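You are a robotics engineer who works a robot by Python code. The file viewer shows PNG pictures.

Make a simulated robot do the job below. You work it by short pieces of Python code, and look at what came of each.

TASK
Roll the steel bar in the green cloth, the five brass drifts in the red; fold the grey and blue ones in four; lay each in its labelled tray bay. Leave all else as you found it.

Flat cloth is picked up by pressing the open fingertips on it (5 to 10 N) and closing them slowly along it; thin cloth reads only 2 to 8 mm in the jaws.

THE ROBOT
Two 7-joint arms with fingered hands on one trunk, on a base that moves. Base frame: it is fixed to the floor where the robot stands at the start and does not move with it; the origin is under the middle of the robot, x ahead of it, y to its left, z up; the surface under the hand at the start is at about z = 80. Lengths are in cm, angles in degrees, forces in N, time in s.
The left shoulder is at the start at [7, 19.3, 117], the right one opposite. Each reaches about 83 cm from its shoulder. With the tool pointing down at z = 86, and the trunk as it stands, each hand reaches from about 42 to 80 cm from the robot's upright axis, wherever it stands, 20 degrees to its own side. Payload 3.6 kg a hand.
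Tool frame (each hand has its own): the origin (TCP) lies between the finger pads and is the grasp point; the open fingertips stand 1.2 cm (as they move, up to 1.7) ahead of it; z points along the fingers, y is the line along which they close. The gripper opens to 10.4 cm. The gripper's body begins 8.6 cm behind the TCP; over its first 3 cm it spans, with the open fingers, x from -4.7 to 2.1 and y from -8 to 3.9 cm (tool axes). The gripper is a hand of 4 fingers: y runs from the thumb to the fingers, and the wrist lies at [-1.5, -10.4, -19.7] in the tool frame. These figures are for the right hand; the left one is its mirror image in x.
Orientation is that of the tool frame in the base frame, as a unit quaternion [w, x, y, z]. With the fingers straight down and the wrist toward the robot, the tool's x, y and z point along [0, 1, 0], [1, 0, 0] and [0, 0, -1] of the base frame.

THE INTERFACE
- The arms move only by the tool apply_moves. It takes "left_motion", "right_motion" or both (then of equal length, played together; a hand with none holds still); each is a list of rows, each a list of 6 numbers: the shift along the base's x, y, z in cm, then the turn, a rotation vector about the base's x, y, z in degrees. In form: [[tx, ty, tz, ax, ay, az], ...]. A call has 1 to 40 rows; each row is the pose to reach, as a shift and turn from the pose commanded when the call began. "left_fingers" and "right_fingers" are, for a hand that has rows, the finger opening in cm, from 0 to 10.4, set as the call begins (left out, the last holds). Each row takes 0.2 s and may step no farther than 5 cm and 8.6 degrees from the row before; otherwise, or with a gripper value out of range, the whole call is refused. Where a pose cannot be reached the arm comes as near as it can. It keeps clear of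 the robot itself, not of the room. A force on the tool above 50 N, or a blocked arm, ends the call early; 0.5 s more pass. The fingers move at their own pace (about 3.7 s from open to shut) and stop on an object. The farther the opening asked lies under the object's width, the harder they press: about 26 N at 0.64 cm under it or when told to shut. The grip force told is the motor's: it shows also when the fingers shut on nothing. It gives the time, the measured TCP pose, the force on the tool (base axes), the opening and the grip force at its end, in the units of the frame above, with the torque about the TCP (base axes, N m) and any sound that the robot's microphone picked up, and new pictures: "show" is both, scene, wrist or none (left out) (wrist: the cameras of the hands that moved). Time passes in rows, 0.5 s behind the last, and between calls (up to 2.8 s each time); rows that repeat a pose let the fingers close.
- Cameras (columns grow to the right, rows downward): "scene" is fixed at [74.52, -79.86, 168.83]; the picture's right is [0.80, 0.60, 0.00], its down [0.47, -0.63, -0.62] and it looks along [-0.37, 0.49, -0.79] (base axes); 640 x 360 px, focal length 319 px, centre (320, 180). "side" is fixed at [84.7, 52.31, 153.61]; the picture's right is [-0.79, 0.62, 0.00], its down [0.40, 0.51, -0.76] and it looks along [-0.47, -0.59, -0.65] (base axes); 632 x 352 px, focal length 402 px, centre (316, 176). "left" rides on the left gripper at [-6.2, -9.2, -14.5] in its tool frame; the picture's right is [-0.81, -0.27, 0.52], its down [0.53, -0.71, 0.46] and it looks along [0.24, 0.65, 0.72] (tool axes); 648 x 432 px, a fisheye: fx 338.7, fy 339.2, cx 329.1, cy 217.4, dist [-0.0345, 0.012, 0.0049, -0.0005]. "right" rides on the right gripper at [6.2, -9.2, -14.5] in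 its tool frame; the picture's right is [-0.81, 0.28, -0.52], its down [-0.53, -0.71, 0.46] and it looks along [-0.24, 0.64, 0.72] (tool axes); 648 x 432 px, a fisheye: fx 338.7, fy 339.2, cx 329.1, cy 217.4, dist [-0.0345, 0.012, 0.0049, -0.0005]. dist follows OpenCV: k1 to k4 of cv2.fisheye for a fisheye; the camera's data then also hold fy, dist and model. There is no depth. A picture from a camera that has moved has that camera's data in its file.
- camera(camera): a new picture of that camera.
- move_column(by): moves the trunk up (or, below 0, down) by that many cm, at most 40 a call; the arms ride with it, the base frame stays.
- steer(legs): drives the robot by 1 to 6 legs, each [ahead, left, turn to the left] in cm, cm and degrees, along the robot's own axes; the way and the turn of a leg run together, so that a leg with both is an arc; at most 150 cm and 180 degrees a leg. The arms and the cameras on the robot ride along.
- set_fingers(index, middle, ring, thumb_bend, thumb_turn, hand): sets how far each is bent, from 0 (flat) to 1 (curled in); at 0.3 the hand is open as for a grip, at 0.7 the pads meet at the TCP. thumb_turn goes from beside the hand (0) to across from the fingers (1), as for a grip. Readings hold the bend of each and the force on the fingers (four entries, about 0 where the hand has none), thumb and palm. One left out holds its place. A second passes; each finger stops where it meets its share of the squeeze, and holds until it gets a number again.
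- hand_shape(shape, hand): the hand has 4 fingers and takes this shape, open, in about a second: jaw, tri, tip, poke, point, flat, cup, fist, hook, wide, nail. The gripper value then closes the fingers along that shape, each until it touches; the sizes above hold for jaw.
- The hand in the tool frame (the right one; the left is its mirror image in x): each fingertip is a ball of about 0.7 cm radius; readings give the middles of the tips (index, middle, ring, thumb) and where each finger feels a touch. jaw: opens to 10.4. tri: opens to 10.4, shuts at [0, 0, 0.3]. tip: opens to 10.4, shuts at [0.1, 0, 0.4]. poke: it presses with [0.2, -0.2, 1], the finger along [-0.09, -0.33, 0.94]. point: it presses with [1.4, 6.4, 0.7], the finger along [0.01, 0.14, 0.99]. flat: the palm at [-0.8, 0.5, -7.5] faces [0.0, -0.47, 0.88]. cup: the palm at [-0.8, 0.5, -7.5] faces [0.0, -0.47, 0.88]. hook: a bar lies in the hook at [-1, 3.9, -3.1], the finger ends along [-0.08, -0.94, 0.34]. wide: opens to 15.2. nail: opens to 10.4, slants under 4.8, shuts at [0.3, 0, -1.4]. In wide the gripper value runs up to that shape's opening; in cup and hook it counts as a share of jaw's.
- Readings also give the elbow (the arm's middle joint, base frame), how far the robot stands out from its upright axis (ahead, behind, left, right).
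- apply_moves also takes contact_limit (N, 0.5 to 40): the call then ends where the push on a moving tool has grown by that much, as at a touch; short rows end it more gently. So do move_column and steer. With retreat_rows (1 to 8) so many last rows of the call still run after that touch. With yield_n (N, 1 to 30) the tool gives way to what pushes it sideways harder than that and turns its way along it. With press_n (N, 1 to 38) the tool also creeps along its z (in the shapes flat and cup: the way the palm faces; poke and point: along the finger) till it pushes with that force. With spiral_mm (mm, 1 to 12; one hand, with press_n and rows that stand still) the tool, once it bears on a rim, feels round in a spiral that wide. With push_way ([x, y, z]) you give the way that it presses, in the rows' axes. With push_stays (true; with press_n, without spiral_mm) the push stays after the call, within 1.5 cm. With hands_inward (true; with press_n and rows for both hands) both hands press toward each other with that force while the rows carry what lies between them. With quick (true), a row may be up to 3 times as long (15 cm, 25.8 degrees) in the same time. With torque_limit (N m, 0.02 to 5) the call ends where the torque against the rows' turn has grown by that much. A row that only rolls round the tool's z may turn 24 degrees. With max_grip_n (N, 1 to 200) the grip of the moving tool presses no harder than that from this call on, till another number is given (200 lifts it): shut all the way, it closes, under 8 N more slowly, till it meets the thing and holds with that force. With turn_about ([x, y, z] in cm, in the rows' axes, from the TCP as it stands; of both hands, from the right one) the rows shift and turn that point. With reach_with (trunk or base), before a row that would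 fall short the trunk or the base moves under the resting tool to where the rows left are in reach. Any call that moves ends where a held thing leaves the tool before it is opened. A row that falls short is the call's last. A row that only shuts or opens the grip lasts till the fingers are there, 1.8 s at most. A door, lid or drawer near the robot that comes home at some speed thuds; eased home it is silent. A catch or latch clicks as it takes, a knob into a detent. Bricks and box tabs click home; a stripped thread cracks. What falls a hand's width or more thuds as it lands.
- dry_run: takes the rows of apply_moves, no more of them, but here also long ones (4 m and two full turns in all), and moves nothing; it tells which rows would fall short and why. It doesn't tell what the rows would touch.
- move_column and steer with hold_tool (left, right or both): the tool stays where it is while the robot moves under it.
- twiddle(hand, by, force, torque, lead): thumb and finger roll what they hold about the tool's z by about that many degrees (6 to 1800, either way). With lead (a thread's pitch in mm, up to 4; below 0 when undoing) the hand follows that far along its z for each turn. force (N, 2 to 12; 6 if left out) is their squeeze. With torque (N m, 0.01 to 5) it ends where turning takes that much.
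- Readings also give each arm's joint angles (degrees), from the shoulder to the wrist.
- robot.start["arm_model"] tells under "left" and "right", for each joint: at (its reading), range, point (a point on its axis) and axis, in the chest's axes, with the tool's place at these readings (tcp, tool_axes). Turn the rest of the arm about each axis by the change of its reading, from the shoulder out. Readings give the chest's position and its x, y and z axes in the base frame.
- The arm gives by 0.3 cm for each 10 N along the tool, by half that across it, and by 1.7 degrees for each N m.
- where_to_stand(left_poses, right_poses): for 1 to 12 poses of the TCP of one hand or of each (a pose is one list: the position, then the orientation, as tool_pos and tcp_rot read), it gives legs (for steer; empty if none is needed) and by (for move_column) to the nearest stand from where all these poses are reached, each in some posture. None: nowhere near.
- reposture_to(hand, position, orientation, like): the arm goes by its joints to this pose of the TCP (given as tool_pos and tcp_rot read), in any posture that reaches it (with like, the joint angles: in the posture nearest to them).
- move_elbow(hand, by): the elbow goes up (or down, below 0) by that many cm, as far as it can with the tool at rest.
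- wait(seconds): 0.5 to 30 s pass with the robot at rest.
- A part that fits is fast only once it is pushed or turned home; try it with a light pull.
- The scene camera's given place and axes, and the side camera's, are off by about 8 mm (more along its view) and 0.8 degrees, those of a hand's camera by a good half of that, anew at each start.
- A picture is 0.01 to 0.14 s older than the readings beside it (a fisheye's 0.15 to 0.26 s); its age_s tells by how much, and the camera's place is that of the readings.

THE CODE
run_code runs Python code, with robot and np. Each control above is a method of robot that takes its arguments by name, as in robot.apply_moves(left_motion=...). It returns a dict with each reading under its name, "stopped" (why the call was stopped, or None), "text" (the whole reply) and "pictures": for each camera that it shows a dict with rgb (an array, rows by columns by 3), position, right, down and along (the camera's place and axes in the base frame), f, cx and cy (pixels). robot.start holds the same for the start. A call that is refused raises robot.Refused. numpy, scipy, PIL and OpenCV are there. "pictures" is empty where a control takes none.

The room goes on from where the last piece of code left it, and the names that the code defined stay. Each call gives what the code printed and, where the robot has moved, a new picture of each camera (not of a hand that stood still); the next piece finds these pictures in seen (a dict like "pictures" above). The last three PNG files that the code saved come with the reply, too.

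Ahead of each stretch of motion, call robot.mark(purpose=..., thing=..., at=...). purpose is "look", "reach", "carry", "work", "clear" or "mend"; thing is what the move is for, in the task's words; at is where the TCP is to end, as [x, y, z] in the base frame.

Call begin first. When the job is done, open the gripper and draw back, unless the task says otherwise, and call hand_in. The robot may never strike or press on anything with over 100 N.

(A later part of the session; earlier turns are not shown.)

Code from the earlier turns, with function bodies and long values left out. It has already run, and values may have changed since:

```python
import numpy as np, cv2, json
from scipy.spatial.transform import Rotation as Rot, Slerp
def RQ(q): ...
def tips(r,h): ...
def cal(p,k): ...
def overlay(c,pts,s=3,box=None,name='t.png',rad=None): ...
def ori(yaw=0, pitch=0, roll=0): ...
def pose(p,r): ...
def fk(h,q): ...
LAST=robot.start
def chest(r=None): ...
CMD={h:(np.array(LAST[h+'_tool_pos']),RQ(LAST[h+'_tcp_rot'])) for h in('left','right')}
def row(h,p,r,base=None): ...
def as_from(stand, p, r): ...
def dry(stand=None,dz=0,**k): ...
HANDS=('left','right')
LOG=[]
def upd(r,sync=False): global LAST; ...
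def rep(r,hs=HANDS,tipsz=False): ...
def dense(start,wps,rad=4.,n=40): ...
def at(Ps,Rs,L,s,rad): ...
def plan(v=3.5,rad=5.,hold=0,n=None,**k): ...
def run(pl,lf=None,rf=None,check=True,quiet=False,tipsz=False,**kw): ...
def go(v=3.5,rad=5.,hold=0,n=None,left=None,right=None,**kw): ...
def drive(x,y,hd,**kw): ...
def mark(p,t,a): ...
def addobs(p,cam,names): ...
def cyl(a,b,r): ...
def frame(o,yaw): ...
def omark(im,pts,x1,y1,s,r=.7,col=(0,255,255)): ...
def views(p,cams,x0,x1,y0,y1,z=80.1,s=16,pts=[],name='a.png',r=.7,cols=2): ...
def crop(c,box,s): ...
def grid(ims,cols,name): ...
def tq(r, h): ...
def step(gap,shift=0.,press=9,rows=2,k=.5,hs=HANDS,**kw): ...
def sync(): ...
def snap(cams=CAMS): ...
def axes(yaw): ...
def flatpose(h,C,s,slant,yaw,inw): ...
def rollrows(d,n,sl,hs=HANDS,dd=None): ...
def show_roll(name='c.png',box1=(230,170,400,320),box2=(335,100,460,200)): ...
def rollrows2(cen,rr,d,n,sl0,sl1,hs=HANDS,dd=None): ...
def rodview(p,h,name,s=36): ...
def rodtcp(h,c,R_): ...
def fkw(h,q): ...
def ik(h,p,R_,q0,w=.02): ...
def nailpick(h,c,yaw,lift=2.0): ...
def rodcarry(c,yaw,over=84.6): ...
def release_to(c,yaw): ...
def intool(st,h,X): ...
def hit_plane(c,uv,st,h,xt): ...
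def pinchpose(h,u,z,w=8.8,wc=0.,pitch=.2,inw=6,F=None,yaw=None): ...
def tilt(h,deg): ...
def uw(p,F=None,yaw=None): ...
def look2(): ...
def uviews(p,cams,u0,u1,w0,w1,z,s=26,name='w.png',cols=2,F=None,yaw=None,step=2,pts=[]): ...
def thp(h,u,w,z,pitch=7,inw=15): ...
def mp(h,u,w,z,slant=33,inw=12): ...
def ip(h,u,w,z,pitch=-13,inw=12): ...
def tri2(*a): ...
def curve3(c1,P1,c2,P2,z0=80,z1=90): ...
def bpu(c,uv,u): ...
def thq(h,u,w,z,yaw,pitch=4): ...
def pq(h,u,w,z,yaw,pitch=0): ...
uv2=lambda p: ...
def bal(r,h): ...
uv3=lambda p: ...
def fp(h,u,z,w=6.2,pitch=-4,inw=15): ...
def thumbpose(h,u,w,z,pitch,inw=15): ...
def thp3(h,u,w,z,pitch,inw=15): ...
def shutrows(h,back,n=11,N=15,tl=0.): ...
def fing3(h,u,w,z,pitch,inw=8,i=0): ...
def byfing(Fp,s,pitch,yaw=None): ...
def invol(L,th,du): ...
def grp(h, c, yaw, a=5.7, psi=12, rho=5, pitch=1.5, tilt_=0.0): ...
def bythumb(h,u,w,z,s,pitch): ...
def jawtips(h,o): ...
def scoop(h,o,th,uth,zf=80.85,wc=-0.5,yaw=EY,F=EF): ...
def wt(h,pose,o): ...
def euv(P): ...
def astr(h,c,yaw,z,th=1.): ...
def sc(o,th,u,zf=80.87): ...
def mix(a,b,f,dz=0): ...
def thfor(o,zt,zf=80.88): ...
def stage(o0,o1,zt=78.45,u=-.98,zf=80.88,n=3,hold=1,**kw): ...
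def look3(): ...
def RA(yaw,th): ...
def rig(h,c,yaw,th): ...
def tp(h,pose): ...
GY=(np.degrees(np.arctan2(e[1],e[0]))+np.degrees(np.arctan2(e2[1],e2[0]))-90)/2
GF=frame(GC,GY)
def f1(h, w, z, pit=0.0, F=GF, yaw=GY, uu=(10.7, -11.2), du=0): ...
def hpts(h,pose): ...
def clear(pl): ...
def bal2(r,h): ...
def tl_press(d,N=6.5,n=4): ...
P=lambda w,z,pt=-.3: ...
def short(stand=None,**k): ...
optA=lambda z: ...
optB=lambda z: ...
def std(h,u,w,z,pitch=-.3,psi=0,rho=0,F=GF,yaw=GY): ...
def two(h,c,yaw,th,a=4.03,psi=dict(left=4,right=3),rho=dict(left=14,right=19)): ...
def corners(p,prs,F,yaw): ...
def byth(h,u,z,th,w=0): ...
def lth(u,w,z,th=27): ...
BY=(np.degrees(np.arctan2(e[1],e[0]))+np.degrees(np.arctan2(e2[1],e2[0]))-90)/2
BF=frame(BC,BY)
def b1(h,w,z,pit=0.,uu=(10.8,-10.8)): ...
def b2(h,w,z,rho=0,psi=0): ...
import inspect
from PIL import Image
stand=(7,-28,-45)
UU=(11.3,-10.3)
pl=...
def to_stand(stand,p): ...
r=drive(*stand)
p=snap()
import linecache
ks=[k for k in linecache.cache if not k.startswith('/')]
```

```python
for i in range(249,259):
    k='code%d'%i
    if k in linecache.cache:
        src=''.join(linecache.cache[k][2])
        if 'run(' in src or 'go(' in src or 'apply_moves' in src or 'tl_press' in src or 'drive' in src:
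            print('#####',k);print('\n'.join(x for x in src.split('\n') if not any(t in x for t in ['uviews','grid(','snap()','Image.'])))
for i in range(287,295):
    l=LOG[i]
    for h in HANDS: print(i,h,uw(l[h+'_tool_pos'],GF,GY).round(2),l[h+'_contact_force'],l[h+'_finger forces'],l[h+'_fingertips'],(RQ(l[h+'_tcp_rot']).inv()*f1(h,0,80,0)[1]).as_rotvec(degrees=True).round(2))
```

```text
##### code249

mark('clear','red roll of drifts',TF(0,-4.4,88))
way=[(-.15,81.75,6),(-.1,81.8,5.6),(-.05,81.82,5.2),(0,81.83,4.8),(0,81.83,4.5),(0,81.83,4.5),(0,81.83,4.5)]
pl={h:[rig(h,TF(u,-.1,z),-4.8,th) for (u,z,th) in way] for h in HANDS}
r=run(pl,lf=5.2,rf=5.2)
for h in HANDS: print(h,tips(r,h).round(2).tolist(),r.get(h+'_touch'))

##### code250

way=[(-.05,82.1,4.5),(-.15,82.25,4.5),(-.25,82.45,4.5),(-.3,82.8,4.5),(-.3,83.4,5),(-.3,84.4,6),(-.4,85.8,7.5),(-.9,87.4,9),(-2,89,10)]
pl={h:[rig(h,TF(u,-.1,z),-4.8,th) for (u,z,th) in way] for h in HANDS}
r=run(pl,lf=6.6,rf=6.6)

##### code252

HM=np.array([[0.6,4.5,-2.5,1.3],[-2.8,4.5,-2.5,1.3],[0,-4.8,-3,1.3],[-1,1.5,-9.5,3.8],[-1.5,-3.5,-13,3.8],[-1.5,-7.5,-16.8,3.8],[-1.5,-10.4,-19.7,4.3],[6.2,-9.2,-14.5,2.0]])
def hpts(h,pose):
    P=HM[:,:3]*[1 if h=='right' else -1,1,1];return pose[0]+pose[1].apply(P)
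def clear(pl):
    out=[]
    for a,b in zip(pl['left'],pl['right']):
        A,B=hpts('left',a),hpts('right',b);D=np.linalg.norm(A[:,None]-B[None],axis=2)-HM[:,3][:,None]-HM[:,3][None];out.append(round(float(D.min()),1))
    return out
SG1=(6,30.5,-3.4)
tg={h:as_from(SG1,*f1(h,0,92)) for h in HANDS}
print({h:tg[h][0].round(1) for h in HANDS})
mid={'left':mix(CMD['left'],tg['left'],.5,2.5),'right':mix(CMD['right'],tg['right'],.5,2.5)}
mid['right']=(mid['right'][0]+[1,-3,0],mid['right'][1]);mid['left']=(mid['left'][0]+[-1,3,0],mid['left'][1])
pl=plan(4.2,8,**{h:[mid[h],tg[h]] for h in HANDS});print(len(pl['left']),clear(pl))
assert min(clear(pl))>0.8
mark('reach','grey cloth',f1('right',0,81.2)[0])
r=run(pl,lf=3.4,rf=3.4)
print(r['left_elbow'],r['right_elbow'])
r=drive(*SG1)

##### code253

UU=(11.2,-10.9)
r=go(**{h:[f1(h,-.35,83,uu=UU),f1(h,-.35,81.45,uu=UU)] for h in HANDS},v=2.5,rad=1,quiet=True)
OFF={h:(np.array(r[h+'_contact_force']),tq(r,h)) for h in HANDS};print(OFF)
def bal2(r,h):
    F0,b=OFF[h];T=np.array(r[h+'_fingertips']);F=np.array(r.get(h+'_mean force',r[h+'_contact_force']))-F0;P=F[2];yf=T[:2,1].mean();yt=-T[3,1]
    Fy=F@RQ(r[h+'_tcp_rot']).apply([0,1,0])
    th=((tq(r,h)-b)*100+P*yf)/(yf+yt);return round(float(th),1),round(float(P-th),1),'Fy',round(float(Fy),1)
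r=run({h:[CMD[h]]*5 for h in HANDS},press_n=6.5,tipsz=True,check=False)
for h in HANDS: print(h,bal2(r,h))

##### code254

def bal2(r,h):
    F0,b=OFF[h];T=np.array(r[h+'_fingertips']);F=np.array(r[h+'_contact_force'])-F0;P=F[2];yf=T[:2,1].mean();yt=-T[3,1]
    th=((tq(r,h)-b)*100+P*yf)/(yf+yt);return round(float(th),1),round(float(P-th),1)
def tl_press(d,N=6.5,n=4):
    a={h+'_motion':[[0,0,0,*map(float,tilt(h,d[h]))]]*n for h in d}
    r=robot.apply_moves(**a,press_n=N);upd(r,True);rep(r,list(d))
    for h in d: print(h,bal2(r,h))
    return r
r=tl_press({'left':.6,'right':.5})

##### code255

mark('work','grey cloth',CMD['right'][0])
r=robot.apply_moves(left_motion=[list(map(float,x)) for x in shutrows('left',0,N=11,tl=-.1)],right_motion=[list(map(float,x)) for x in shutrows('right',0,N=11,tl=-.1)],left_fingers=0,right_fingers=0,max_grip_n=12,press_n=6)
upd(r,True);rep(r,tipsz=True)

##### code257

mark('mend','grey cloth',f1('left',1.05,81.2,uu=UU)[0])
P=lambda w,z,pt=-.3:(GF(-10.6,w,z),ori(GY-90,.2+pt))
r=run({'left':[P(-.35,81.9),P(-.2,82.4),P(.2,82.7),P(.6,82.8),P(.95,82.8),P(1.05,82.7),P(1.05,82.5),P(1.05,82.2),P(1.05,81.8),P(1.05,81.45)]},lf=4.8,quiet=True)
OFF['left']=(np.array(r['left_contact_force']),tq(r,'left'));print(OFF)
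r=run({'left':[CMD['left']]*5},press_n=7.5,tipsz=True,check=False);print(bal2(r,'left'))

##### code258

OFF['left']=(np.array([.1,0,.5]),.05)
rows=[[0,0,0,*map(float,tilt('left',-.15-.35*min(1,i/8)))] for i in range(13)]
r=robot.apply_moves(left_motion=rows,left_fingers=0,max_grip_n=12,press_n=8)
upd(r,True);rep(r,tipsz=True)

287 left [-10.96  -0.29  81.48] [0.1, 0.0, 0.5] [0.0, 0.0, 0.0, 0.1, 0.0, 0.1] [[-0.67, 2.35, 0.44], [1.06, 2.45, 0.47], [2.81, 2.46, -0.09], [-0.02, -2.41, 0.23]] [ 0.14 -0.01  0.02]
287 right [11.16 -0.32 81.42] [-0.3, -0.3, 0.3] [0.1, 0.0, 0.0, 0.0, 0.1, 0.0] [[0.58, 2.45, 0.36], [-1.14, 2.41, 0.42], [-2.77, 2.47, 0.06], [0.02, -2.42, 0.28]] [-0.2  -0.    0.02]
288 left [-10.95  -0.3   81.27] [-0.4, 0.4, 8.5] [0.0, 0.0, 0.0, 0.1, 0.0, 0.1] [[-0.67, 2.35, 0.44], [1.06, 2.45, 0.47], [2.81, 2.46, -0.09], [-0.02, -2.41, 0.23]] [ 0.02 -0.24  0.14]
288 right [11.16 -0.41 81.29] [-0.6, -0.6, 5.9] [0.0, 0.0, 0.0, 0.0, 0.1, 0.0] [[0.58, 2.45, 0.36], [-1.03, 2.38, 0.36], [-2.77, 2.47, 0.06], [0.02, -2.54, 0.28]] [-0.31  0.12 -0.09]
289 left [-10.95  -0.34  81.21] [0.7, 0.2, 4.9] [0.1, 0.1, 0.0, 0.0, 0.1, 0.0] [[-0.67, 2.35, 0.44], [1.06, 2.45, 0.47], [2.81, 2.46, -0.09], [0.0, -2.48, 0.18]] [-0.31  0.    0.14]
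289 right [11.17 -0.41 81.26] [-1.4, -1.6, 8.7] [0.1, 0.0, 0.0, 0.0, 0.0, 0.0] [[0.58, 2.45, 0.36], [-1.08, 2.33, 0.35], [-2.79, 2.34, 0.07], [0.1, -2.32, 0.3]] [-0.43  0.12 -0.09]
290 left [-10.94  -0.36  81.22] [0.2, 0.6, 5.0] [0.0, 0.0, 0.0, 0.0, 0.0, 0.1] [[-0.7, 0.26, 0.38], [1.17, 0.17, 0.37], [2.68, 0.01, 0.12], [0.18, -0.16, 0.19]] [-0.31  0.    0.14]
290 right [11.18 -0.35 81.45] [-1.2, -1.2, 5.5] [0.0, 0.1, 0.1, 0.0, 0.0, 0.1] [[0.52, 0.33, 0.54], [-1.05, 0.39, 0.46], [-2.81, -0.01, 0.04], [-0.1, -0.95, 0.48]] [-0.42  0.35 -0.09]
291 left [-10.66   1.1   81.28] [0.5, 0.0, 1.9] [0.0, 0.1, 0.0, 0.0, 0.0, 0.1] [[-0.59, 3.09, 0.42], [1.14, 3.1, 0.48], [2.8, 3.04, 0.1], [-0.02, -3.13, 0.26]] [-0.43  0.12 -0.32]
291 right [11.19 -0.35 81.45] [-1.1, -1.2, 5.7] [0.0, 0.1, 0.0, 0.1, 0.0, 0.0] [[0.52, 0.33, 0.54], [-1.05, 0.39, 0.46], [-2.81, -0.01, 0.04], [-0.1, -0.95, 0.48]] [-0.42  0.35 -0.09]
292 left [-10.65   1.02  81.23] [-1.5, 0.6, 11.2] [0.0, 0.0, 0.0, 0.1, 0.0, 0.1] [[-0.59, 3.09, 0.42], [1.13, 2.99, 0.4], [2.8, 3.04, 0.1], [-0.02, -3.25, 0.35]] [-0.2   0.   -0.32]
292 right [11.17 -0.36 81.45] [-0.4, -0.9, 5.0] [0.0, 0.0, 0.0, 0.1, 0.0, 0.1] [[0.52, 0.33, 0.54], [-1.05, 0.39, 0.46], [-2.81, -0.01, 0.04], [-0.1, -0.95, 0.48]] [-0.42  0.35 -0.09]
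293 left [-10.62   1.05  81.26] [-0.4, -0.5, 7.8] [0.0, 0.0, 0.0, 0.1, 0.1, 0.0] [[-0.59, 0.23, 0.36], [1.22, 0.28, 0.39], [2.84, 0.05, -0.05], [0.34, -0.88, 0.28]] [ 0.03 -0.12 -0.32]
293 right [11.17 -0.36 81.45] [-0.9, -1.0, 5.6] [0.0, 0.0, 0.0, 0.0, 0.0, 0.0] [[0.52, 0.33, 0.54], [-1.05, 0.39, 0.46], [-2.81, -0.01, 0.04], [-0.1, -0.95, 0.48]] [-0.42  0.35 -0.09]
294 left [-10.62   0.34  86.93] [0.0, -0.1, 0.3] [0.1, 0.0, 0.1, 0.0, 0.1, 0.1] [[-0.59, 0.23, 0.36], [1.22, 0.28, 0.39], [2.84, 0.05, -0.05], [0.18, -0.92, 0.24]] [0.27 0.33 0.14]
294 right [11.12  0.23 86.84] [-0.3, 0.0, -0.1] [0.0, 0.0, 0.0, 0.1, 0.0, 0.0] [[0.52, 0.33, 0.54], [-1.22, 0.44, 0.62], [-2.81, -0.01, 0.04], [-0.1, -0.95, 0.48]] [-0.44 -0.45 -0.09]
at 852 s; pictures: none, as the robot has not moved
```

```python
UU=(11.5,-10.15);W0=-.5
mark('reach','blue cloth',b1('right',W0,81.3,0,UU)[0])
print(short(None,**{h:[b1(h,W0,81.2,0,UU),b1(h,-1.8,95,0,UU),b1(h,8,88,13,UU),b1(h,16.4,82.5,26,UU),b1(h,19.7,84.5,15,UU)] for h in HANDS}))
r=go(**{h:[b1(h,W0,84.5,-.1,UU),b1(h,W0,82.5,-.1,UU)] for h in HANDS},v=2.5,rad=1,quiet=True)
OFF={h:(np.array(r[h+'_contact_force']),tq(r,h)) for h in HANDS};print(OFF)
r=run({h:[b1(h,W0,z,-.1,UU) for z in(82.0,81.65,81.45,81.45,81.45,81.45,81.45)] for h in HANDS},press_n=8,tipsz=True)
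for h in HANDS: print(h,bal2(r,h),uw(r[h+'_tool_pos'],BF,BY).round(2))
print(r['right_elbow'])
```

```text
['every row is in reach']
{'left': (array([ 0. , -0.1,  0.3]), 0.050939340041094884), 'right': (array([-0.3,  0.2,  0.4]), -0.013876727868576952)}
t 855.8 stopped None base [7.32, -27.47, -45.6] chest [11.01, -31.15, 118.15]
  left [56.44, -75.99, 81.21] F [0.1, 1.9, 9.1] T [-0.01, -0.01, -0.04] gap 4.9 grip 0.1 ff [0.0, 0.1, 0.0, 0.0, 0.0, 0.0] q [93.2, -0.1, -44.9, 25.1, 65.5, -54.9, -44.8]
    tips [[-0.63, 3.11, 0.41], [1.14, 3.1, 0.42], [2.75, 3.32, 0.07], [-0.04, -3.28, 0.3]] world [[55.35, -78.97, 80.82], [57.1, -79.23, 80.81], [58.66, -79.68, 81.17], [56.89, -72.74, 80.89]]
  right [35.08, -72.68, 81.25] F [-0.8, -0.5, 6.7] T [-0.12, 0.06, 0.03] gap 5.0 grip 0.0 ff [0.0, 0.1, 0.0, 0.0, 0.0, 0.0] q [104.0, 26.3, -102.6, 99.4, 46.3, -98.8, 131.7]
    tips [[0.59, 3.22, 0.3], [-1.09, 3.12, 0.44], [-2.81, 3.23, -0.06], [0.03, -3.31, 0.29]] world [[35.18, -75.95, 80.96], [33.53, -75.6, 80.82], [31.82, -75.45, 81.32], [35.6, -69.41, 80.95]]
left (3.3, 5.5) [11.45 -0.55 81.21]
right (1.3, 5.0) [-10.16  -0.46  81.25]
[10.3, -74.0, 109.6]
at 856 s; pictures: scene, right, left, side
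```

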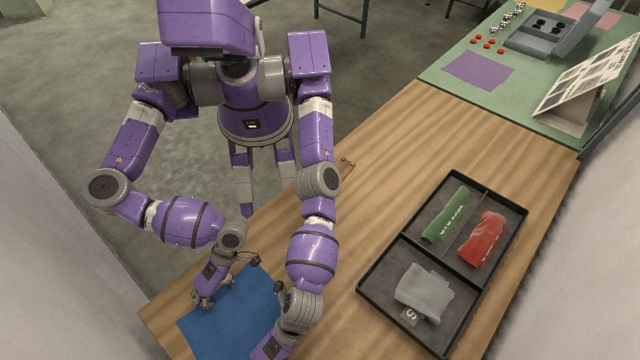

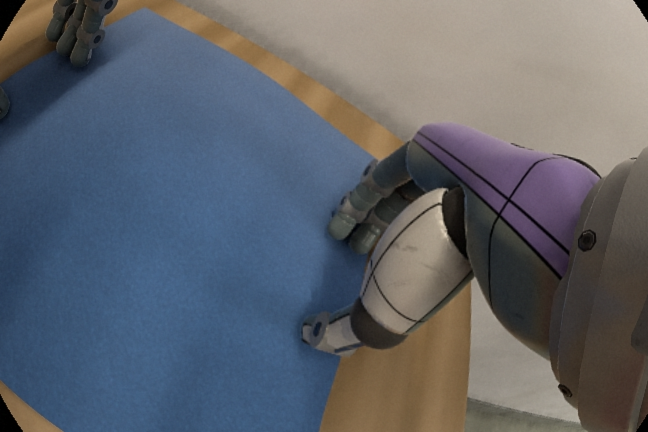

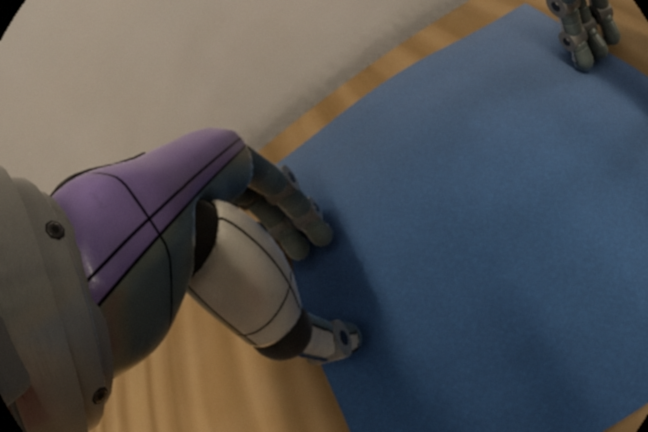

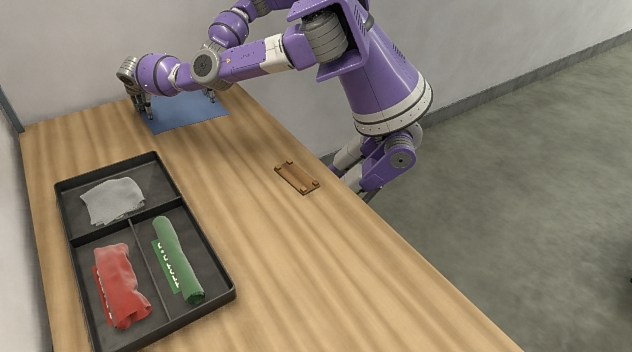

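```python
r=tl_press({'right':-.3},8.5,n=3)
print(r['right_fingertips'],r['left_fingertips'],bal2(r,'left'))
```

```text
t 856.7 stopped None base [7.32, -27.47, -45.6] chest [11.01, -31.14, 118.15]
  right [35.11, -72.66, 81.28] F [-0.9, -0.6, 8.7] T [0.1, 0.02, 0.06] gap 4.97 grip 0.1 ff [0.0, 0.1, 0.1, 0.0, 0.0, 0.0] q [104.0, 26.3, -102.6, 99.5, 46.2, -98.7, 131.7]
right (5.8, 2.5)
[[0.59, 3.22, 0.3], [-1.09, 3.12, 0.44], [-2.81, 3.23, -0.06], [-0.01, -3.27, 0.3]] [[-0.58, 3.31, 0.42], [1.07, 3.18, 0.41], [2.75, 3.32, 0.07], [-0.04, -3.28, 0.3]] (4.0, 4.9)
at 857 s; pictures: scene, side
```

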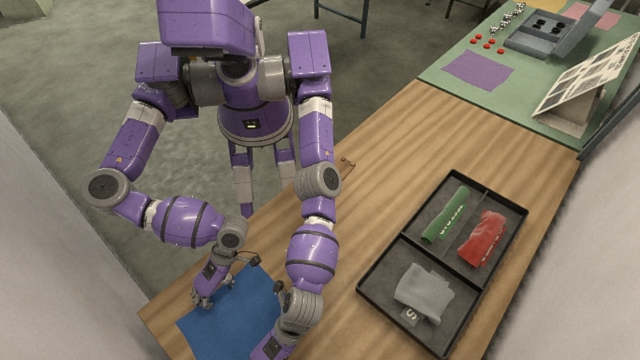

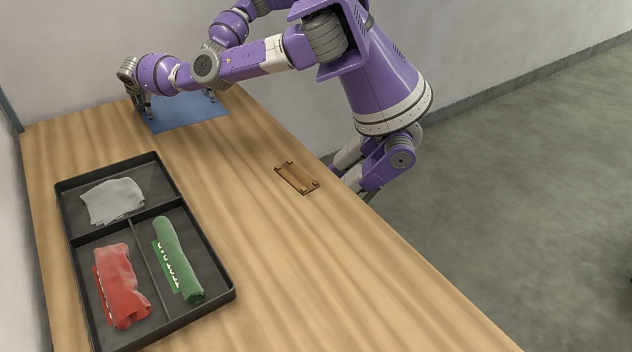

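```python
mark('work','blue cloth',CMD['right'][0])
rl=[[0,0,0,*map(float,tilt('left',-.03-.3*min(1,i/8)))] for i in range(13)]
rr=[[0,0,0,*map(float,tilt('right',.12-.25*min(1,i/8)))] for i in range(13)]
r=robot.apply_moves(left_motion=rl,right_motion=rr,left_fingers=0,right_fingers=0,max_grip_n=12,press_n=8)
upd(r,True);rep(r,tipsz=True)
p=snap()
uviews(p,['left','right','scene','side'],-17,17,-17,17,80.15,s=18,name='w.png',F=BF,yaw=BY)
```

```text
t 859.8 stopped None base [7.33, -27.47, -45.6] chest [11.01, -31.16, 118.15]
  left [56.29, -75.98, 81.27] F [-3.5, 0.1, 8.1] T [0.15, 0.05, -0.02] gap 0.0 grip 12.2 ff [0.1, 0.0, 0.0, 0.0, 0.0, 0.0] q [92.5, 0.5, -45.1, 27.0, 65.1, -55.1, -43.7]
    tips [[-0.35, 0.31, 0.39], [0.98, 0.36, 0.43], [2.81, 0.05, -0.04], [0.15, -1.07, 0.35]] world [[55.9, -76.24, 80.88], [57.21, -76.49, 80.85], [59.06, -76.45, 81.32], [56.6, -74.95, 80.91]]
  right [35.2, -72.65, 81.39] F [2.0, -0.3, 8.6] T [-0.03, -0.07, -0.02] gap 0.0 grip 12.2 ff [0.0, 0.0, 0.0, 0.1, 0.0, 0.1] q [104.0, 26.2, -102.4, 99.6, 46.1, -99.0, 132.0]
    tips [[0.6, 0.14, 0.47], [-1.11, 0.13, 0.39], [-2.83, -0.11, 0.08], [-0.08, -1.32, 0.39]] world [[35.77, -72.88, 80.92], [34.08, -72.61, 81.0], [32.42, -72.11, 81.3], [35.32, -71.33, 80.99]]
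at 860 s; pictures: scene, right, left, side, w.png
```

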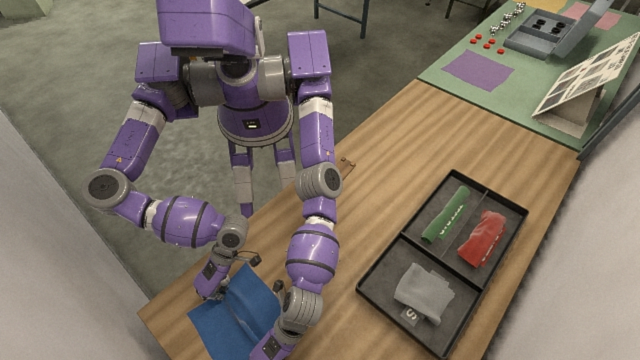

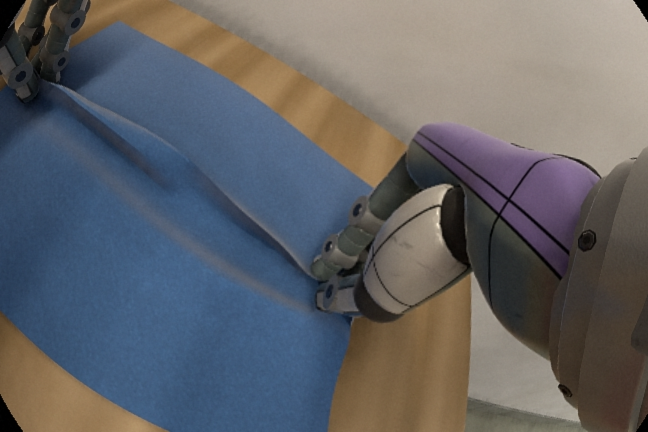

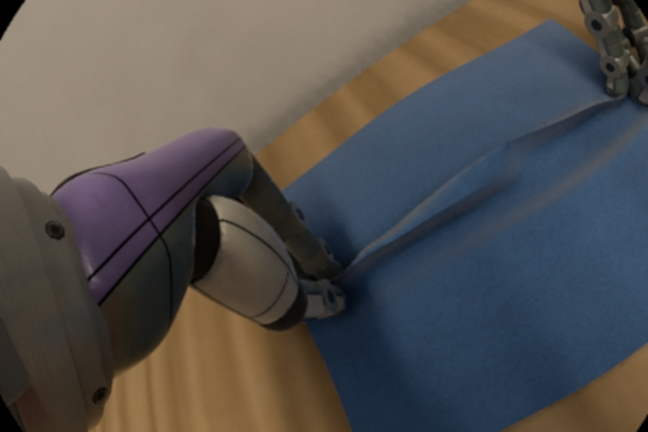

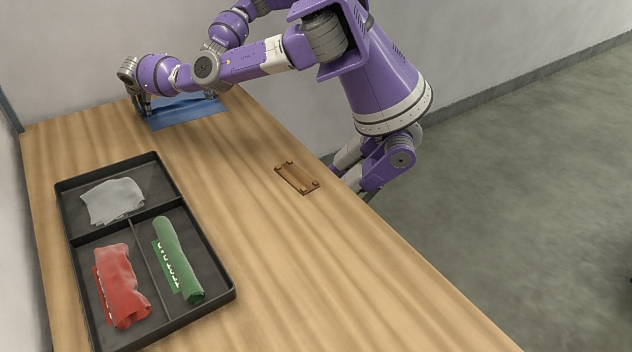

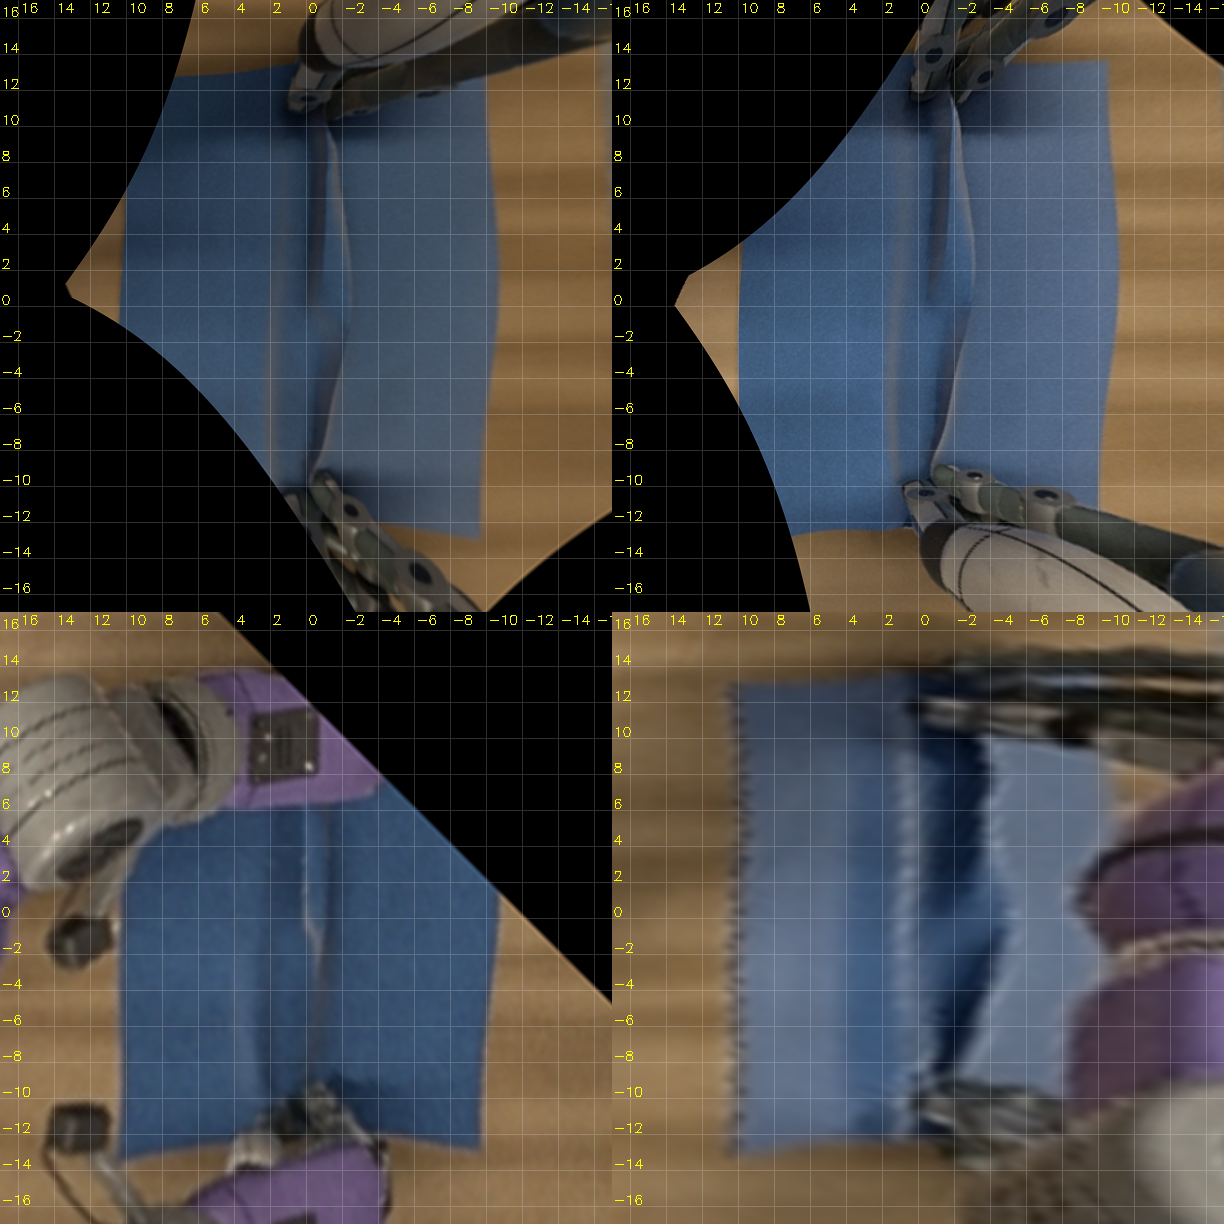

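```python
q={h:uw(CMD[h][0],BF,BY) for h in HANDS};print(q)
UU=(11.3,-10.05)
mark('work','blue cloth',b1('right',-1.9,95,0,UU)[0])
zs=[81.9,82.6,83.6,84.8,86.2,87.8,89.6,91.4,93.1,94.4,95.0]
ws=[-.5,-.5,-.5,-.55,-.6,-.7,-.9,-1.2,-1.5,-1.8,-1.9]
pl={h:[b1(h,w,z,-.3,UU) for w,z in zip(ws,zs)] for h in HANDS}
r=run(pl,tipsz=True)
p=snap()
grid([p['left']['rgb'],p['right']['rgb'],crop(p['scene'],(130,200,346,344),3),crop(p['side'],(90,20,306,164),3)],2,'a.png')
```

```text
{'left': array([11.30247228, -0.56149505, 81.27      ]), 'right': array([-10.04828369,  -0.41243308,  81.39      ])}
t 862.5 stopped None base [7.32, -27.47, -45.6] chest [11.06, -31.22, 118.32]
  left [56.22, -77.15, 94.47] F [-1.3, 0.1, 0.5] T [0.08, 0.06, -0.04] gap 0.0 grip 11.7 ff [0.1, 0.0, 0.0, 0.0, 0.0, 0.0] q [101.8, 2.8, -45.0, 37.5, 63.1, -69.4, -31.1]
    tips [[-0.85, 0.29, 0.42], [1.04, 0.35, 0.34], [2.81, 0.05, -0.04], [-0.12, -0.98, 0.43]] world [[55.34, -77.31, 94.05], [57.2, -77.65, 94.12], [58.99, -77.62, 94.5], [56.25, -76.16, 94.05]]
  right [34.82, -74.1, 94.53] F [1.7, -0.1, 0.1] T [-0.04, -0.01, 0.0] gap 0.0 grip 12.1 ff [0.0, 0.1, 0.0, 0.0, 0.0, 0.0] q [123.5, 30.0, -102.8, 106.6, 63.7, -102.7, 128.5]
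    tips [[0.6, 0.14, 0.47], [-1.19, 0.18, 0.36], [-2.83, -0.11, 0.08], [-0.11, -1.06, 0.29]] world [[35.39, -74.33, 94.06], [33.62, -74.1, 94.17], [32.04, -73.56, 94.46], [34.87, -73.03, 94.25]]
at 865 s; pictures: scene, right, left, side, a.png
```

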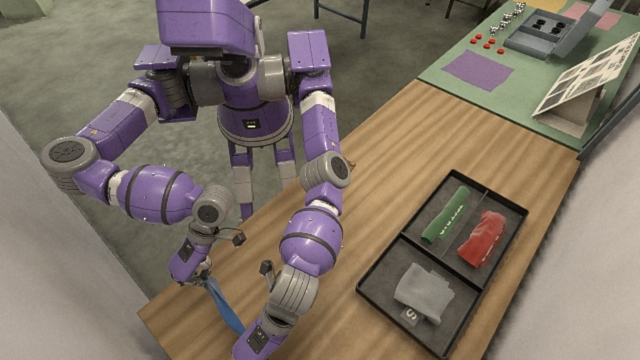

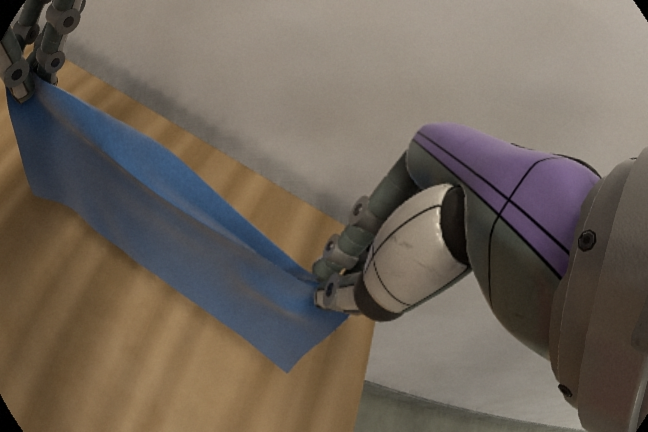

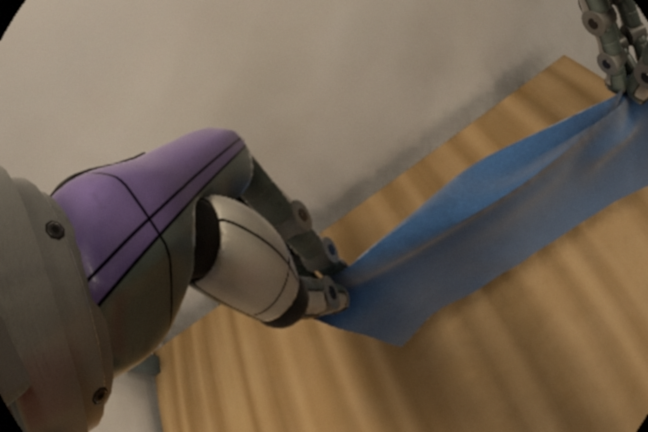

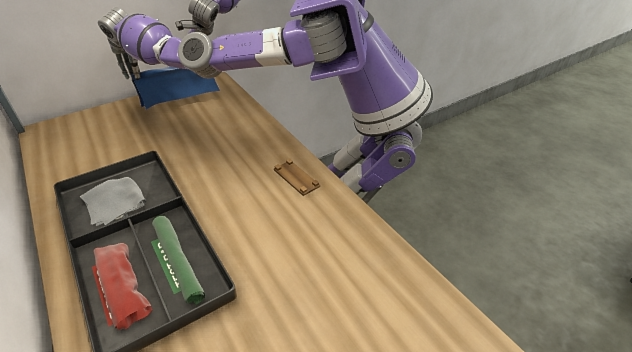

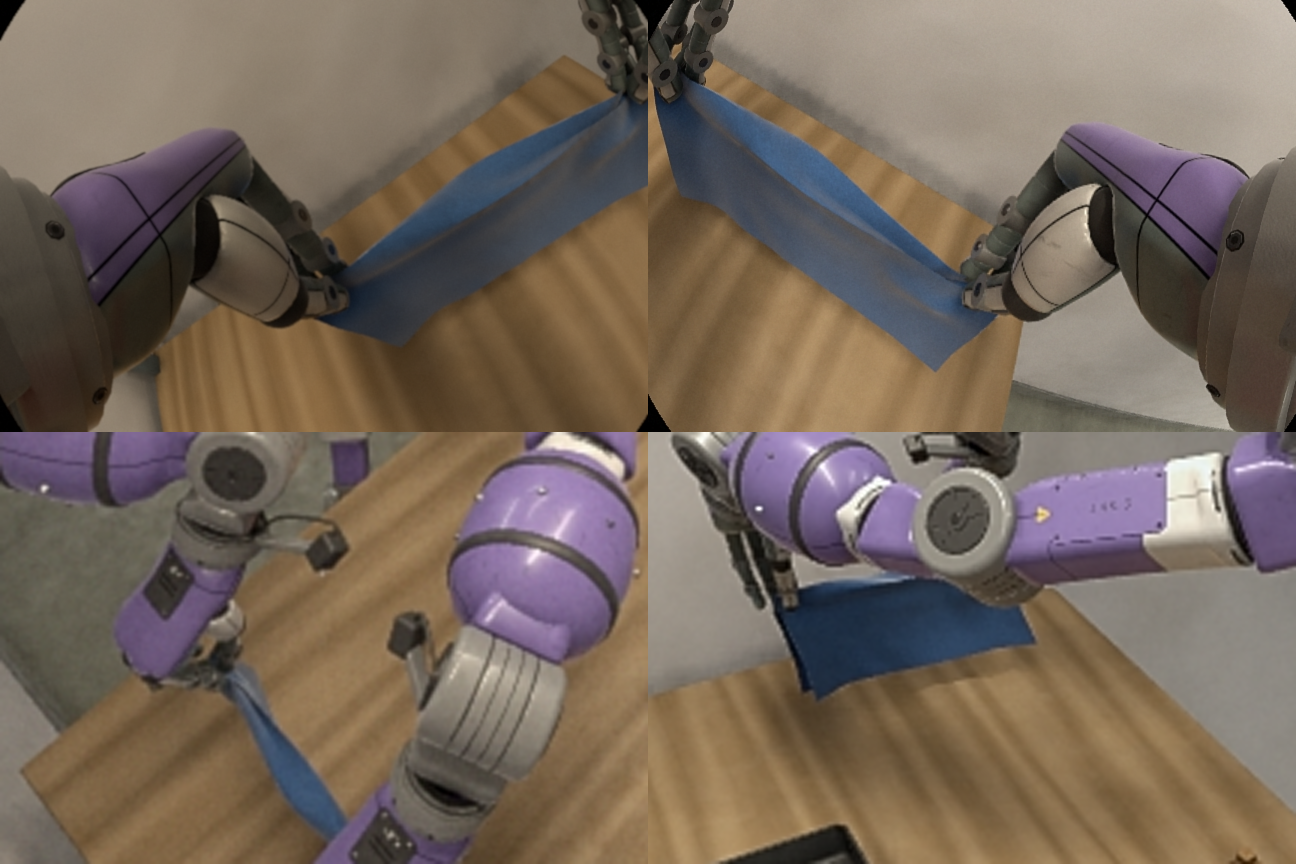

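```python
sync()
UU=(11.25,-10.02)
way=[(1.1,94.3,0),(0,93.7,1),(-1.6,92.75,3),(-3.5,91.55,6),(-5.5,90.15,9),(-7.5,88.75,12),(-9.5,87.3,15),(-11.4,85.9,18),(-13.1,84.65,21),(-14.5,83.7,23),(-15.6,83.0,25),(-16.3,82.6,26),(-16.6,82.5,26)]
way=[(-w-.4,z,pt) for w,z,pt in way]
mark('work','blue cloth',b1('right',16.2,82.5,26,UU)[0])
r=run({h:[b1(h,w,z,pt-.3,UU) for w,z,pt in way] for h in HANDS},tipsz=True)
print(r['left_elbow'],r['right_elbow'])
p=snap()
uviews(p,['left','right','scene','side'],-17,17,-6,24,80.3,s=18,name='w.png',F=BF,yaw=BY)
```

```text
t 867.4 stopped None base [7.32, -27.47, -45.6] chest [11.08, -31.25, 118.14]
  left [58.8, -59.45, 82.46] F [-0.9, 0.2, 0.7] T [0.12, -0.01, -0.02] gap 0.0 grip 11.8 ff [0.0, 0.0, 0.0, 0.1, 0.1, 0.0] q [54.7, 35.9, -26.8, 84.3, 86.4, -47.3, -51.2]
    tips [[-0.85, 0.29, 0.42], [1.04, 0.35, 0.34], [2.81, 0.05, -0.04], [-0.12, -0.98, 0.43]] world [[57.89, -59.76, 82.21], [59.76, -60.06, 82.3], [61.57, -59.9, 82.51], [58.79, -58.74, 81.65]]
  right [37.73, -56.31, 82.54] F [0.6, -0.2, 0.7] T [0.0, -0.04, 0.03] gap 0.0 grip 12.1 ff [0.0, 0.0, 0.1, 0.1, 0.0, 0.1] q [113.1, -17.8, -127.8, 90.6, 69.4, -115.0, 166.5]
    tips [[0.59, 0.03, 0.36], [-1.19, 0.18, 0.36], [-2.83, -0.11, 0.08], [-0.11, -1.06, 0.29]] world [[38.28, -56.58, 82.23], [36.5, -56.45, 82.3], [34.94, -55.83, 82.43], [37.74, -55.47, 81.82]]
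[48.3, -17.0, 95.2] [27.1, -58.3, 113.0]
at 868 s; pictures: scene, right, left, side, w.png
```

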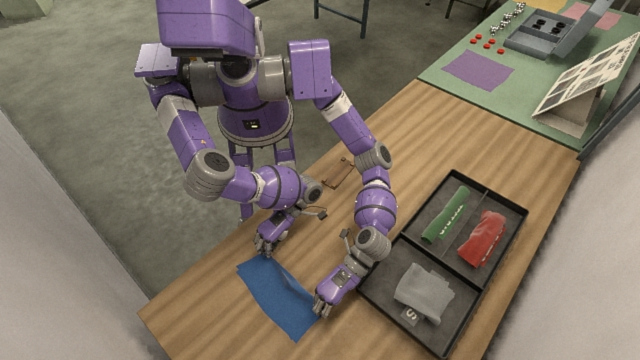

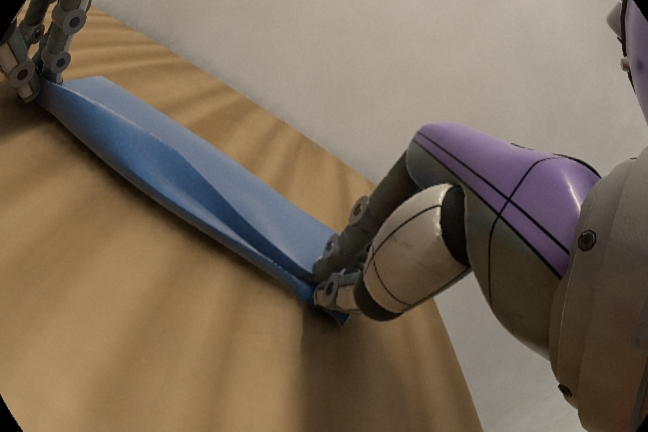

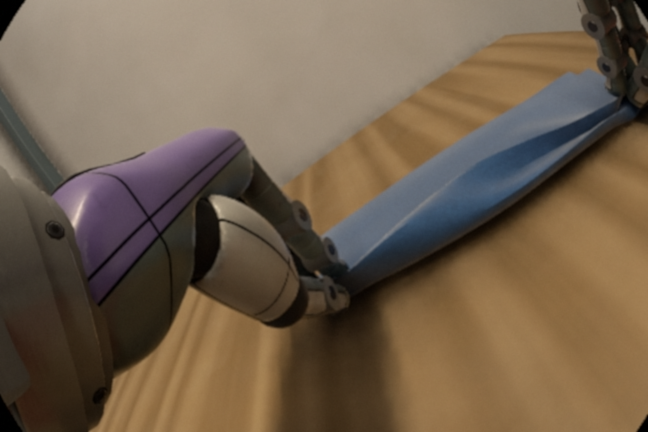

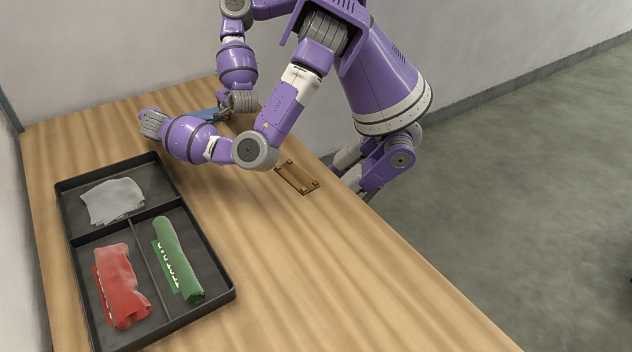

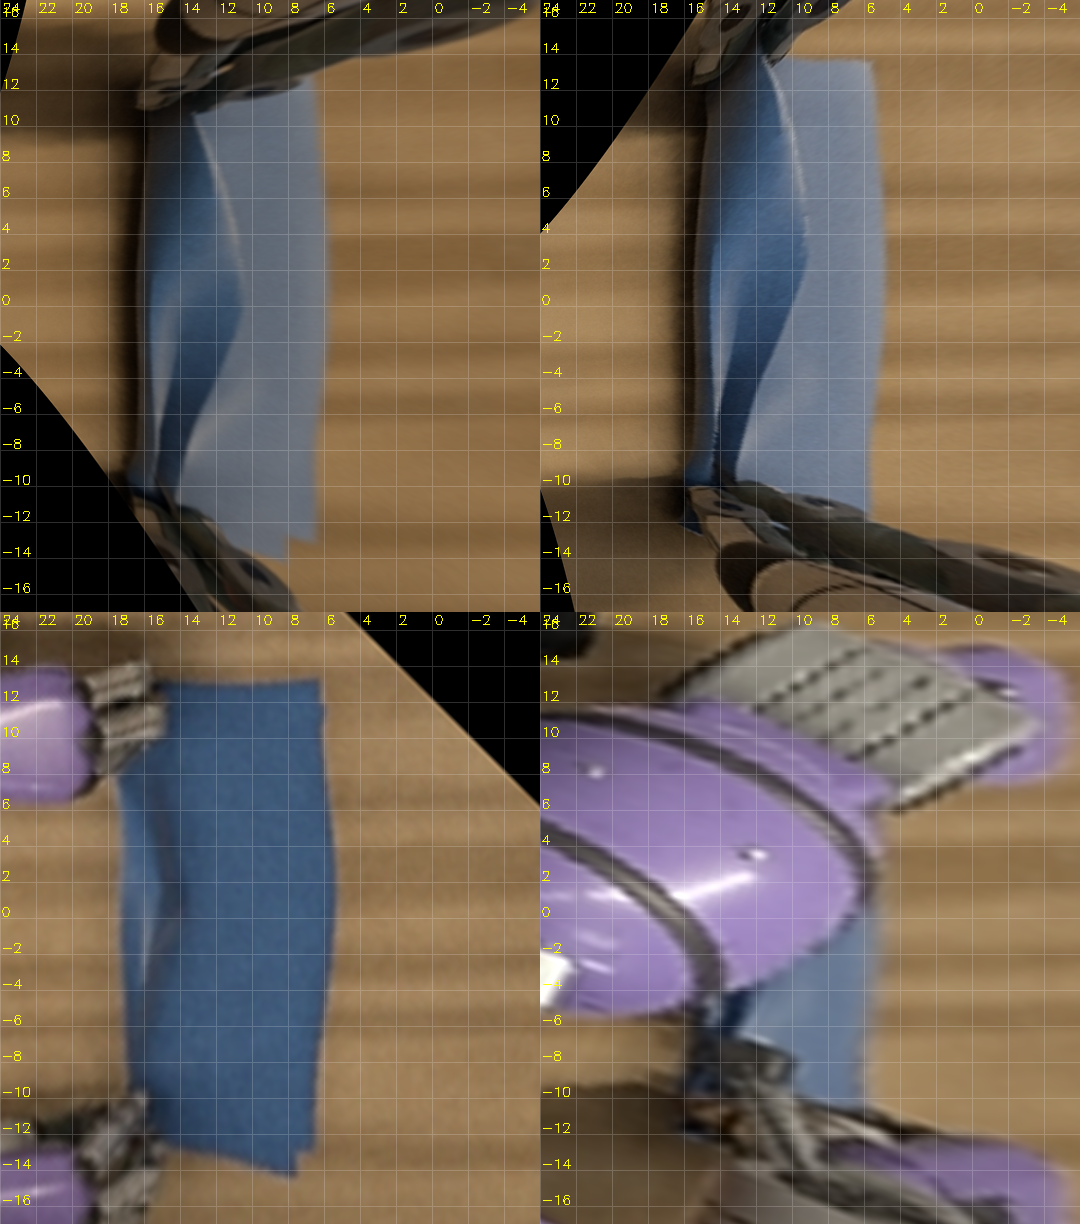

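```python
way=[(-16.6,82.5,26),(-16.7,82.55,26),(-16.9,82.6,26),(-17.3,82.7,25),(-18,82.85,24),(-18.9,83.1,22),(-19.7,83.6,19),(-20.2,84.7,15)]
way=[(-w-.4,z,pt) for w,z,pt in way]
mark('clear','blue cloth',b1('right',19.8,84.7,15,UU)[0])
pl={h:[b1(h,w,z,pt-.3,UU) for w,z,pt in way] for h in HANDS}
print(short(None,**pl))
r=run(pl,lf=3.,rf=3.)
p=snap()
uviews(p,['left','right','scene','side'],-17,17,-4,26,80.4,s=18,name='w.png',F=BF,yaw=BY)
```

```text
['every row is in reach']
t 870.4 stopped None base [7.32, -27.48, -45.6] chest [11.08, -31.24, 118.15]
  left [59.29, -55.88, 84.64] F [0.1, -0.2, 0.6] T [0.1, 0.0, -0.02] gap 3.06 grip 0.0 ff [0.0, 0.0, 0.0, 0.1, 0.1, 0.0] q [58.6, 42.7, -29.9, 91.7, 79.0, -55.6, -36.8]
  right [38.3, -52.67, 84.73] F [-0.4, 0.2, 0.3] T [0.01, -0.04, 0.04] gap 2.95 grip 0.1 ff [0.0, 0.0, 0.0, 0.0, 0.1, 0.0] q [113.9, -13.6, -117.1, 96.6, 70.1, -114.9, 165.8]
at 870 s; pictures: scene, right, left, side, w.png
```

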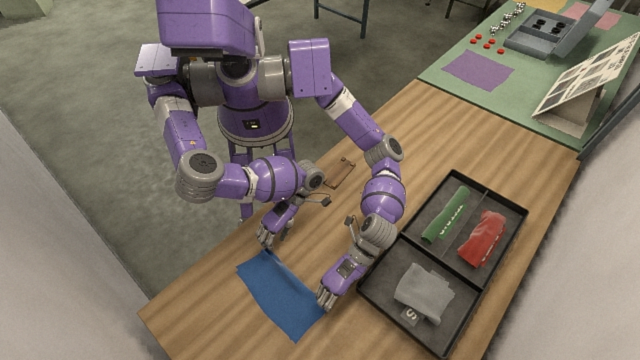

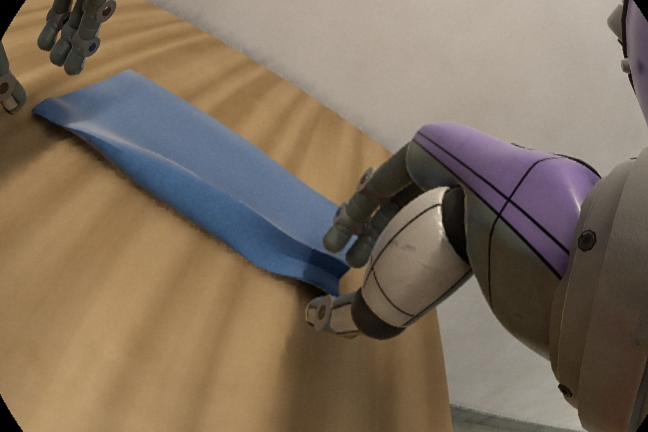

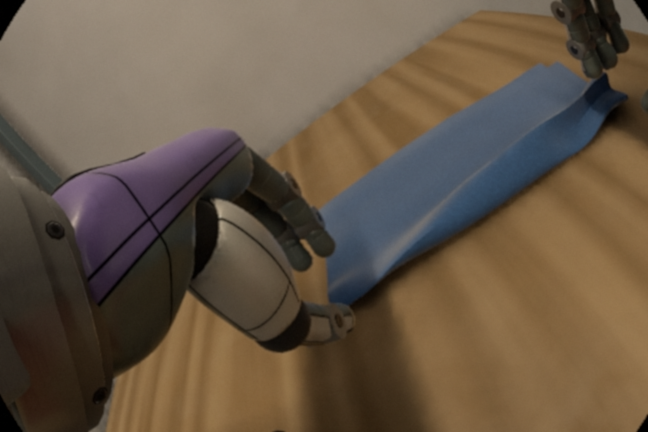

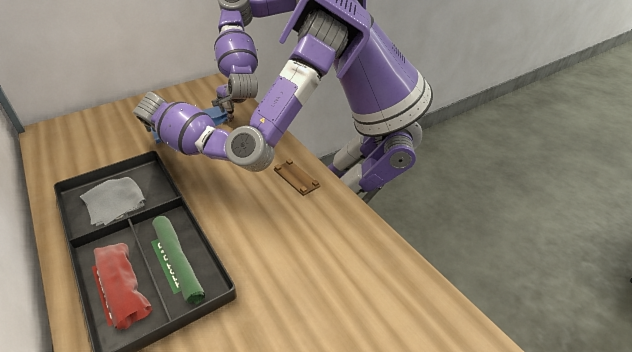

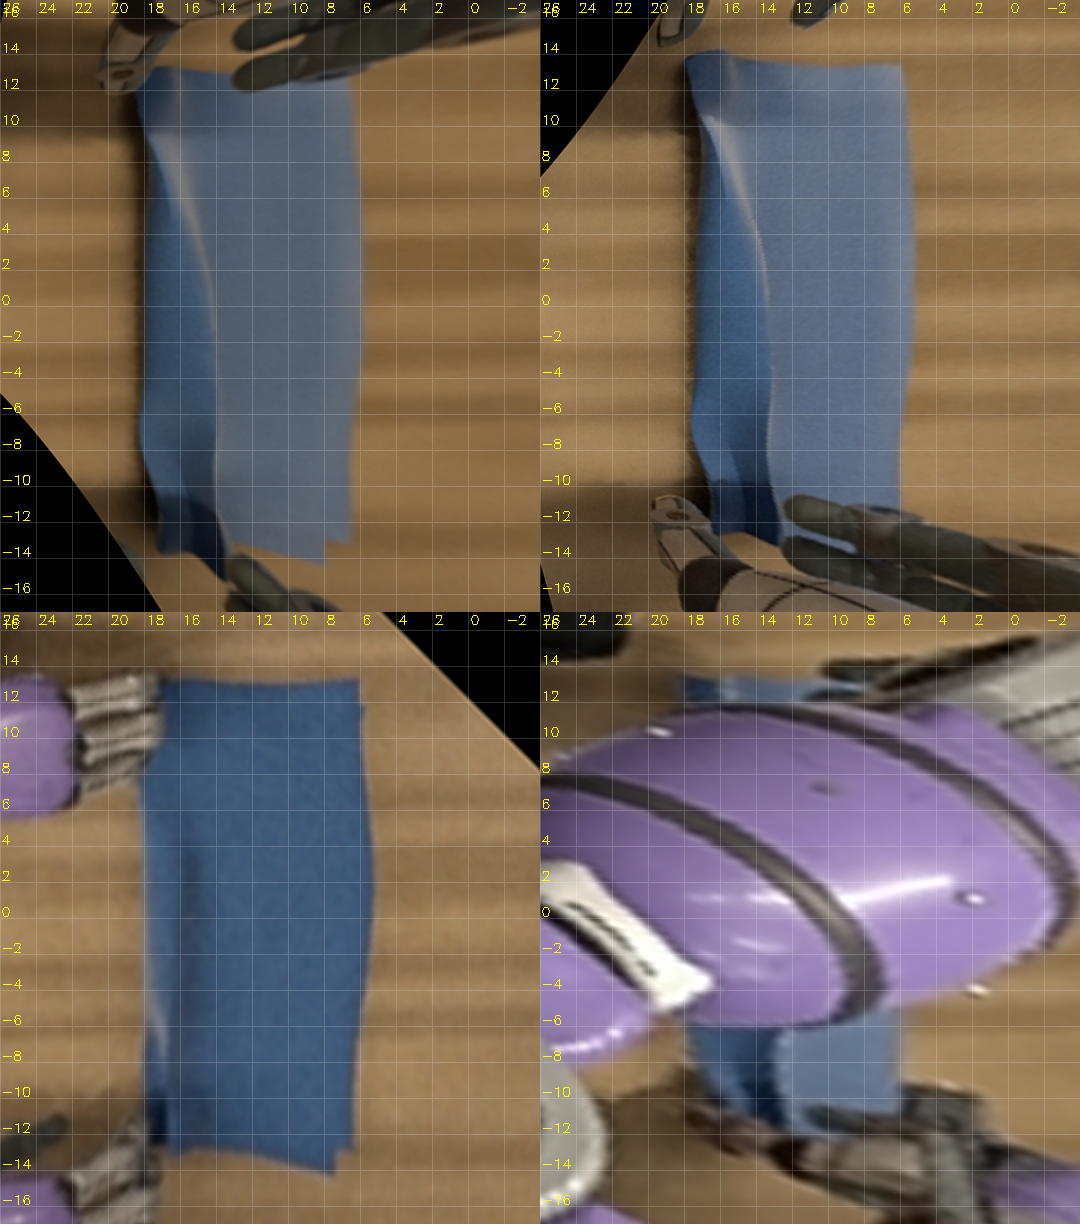

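```python
def enh(im): 
    f=im.astype(float);lo,hi=np.percentile(f,1),np.percentile(f,99.5);return np.clip((f-lo)/(hi-lo)*255,0,255).astype(np.uint8)
grid([enh(crop(p['left'],(300,40,648,320),3)),enh(crop(p['right'],(20,40,368,320),3))],1,'a.png')
Image.fromarray(enh(crop(p['scene'],(220,230,350,350),8))).save('b.png')
```

```text
at 870 s; pictures: a.png, b.png
```

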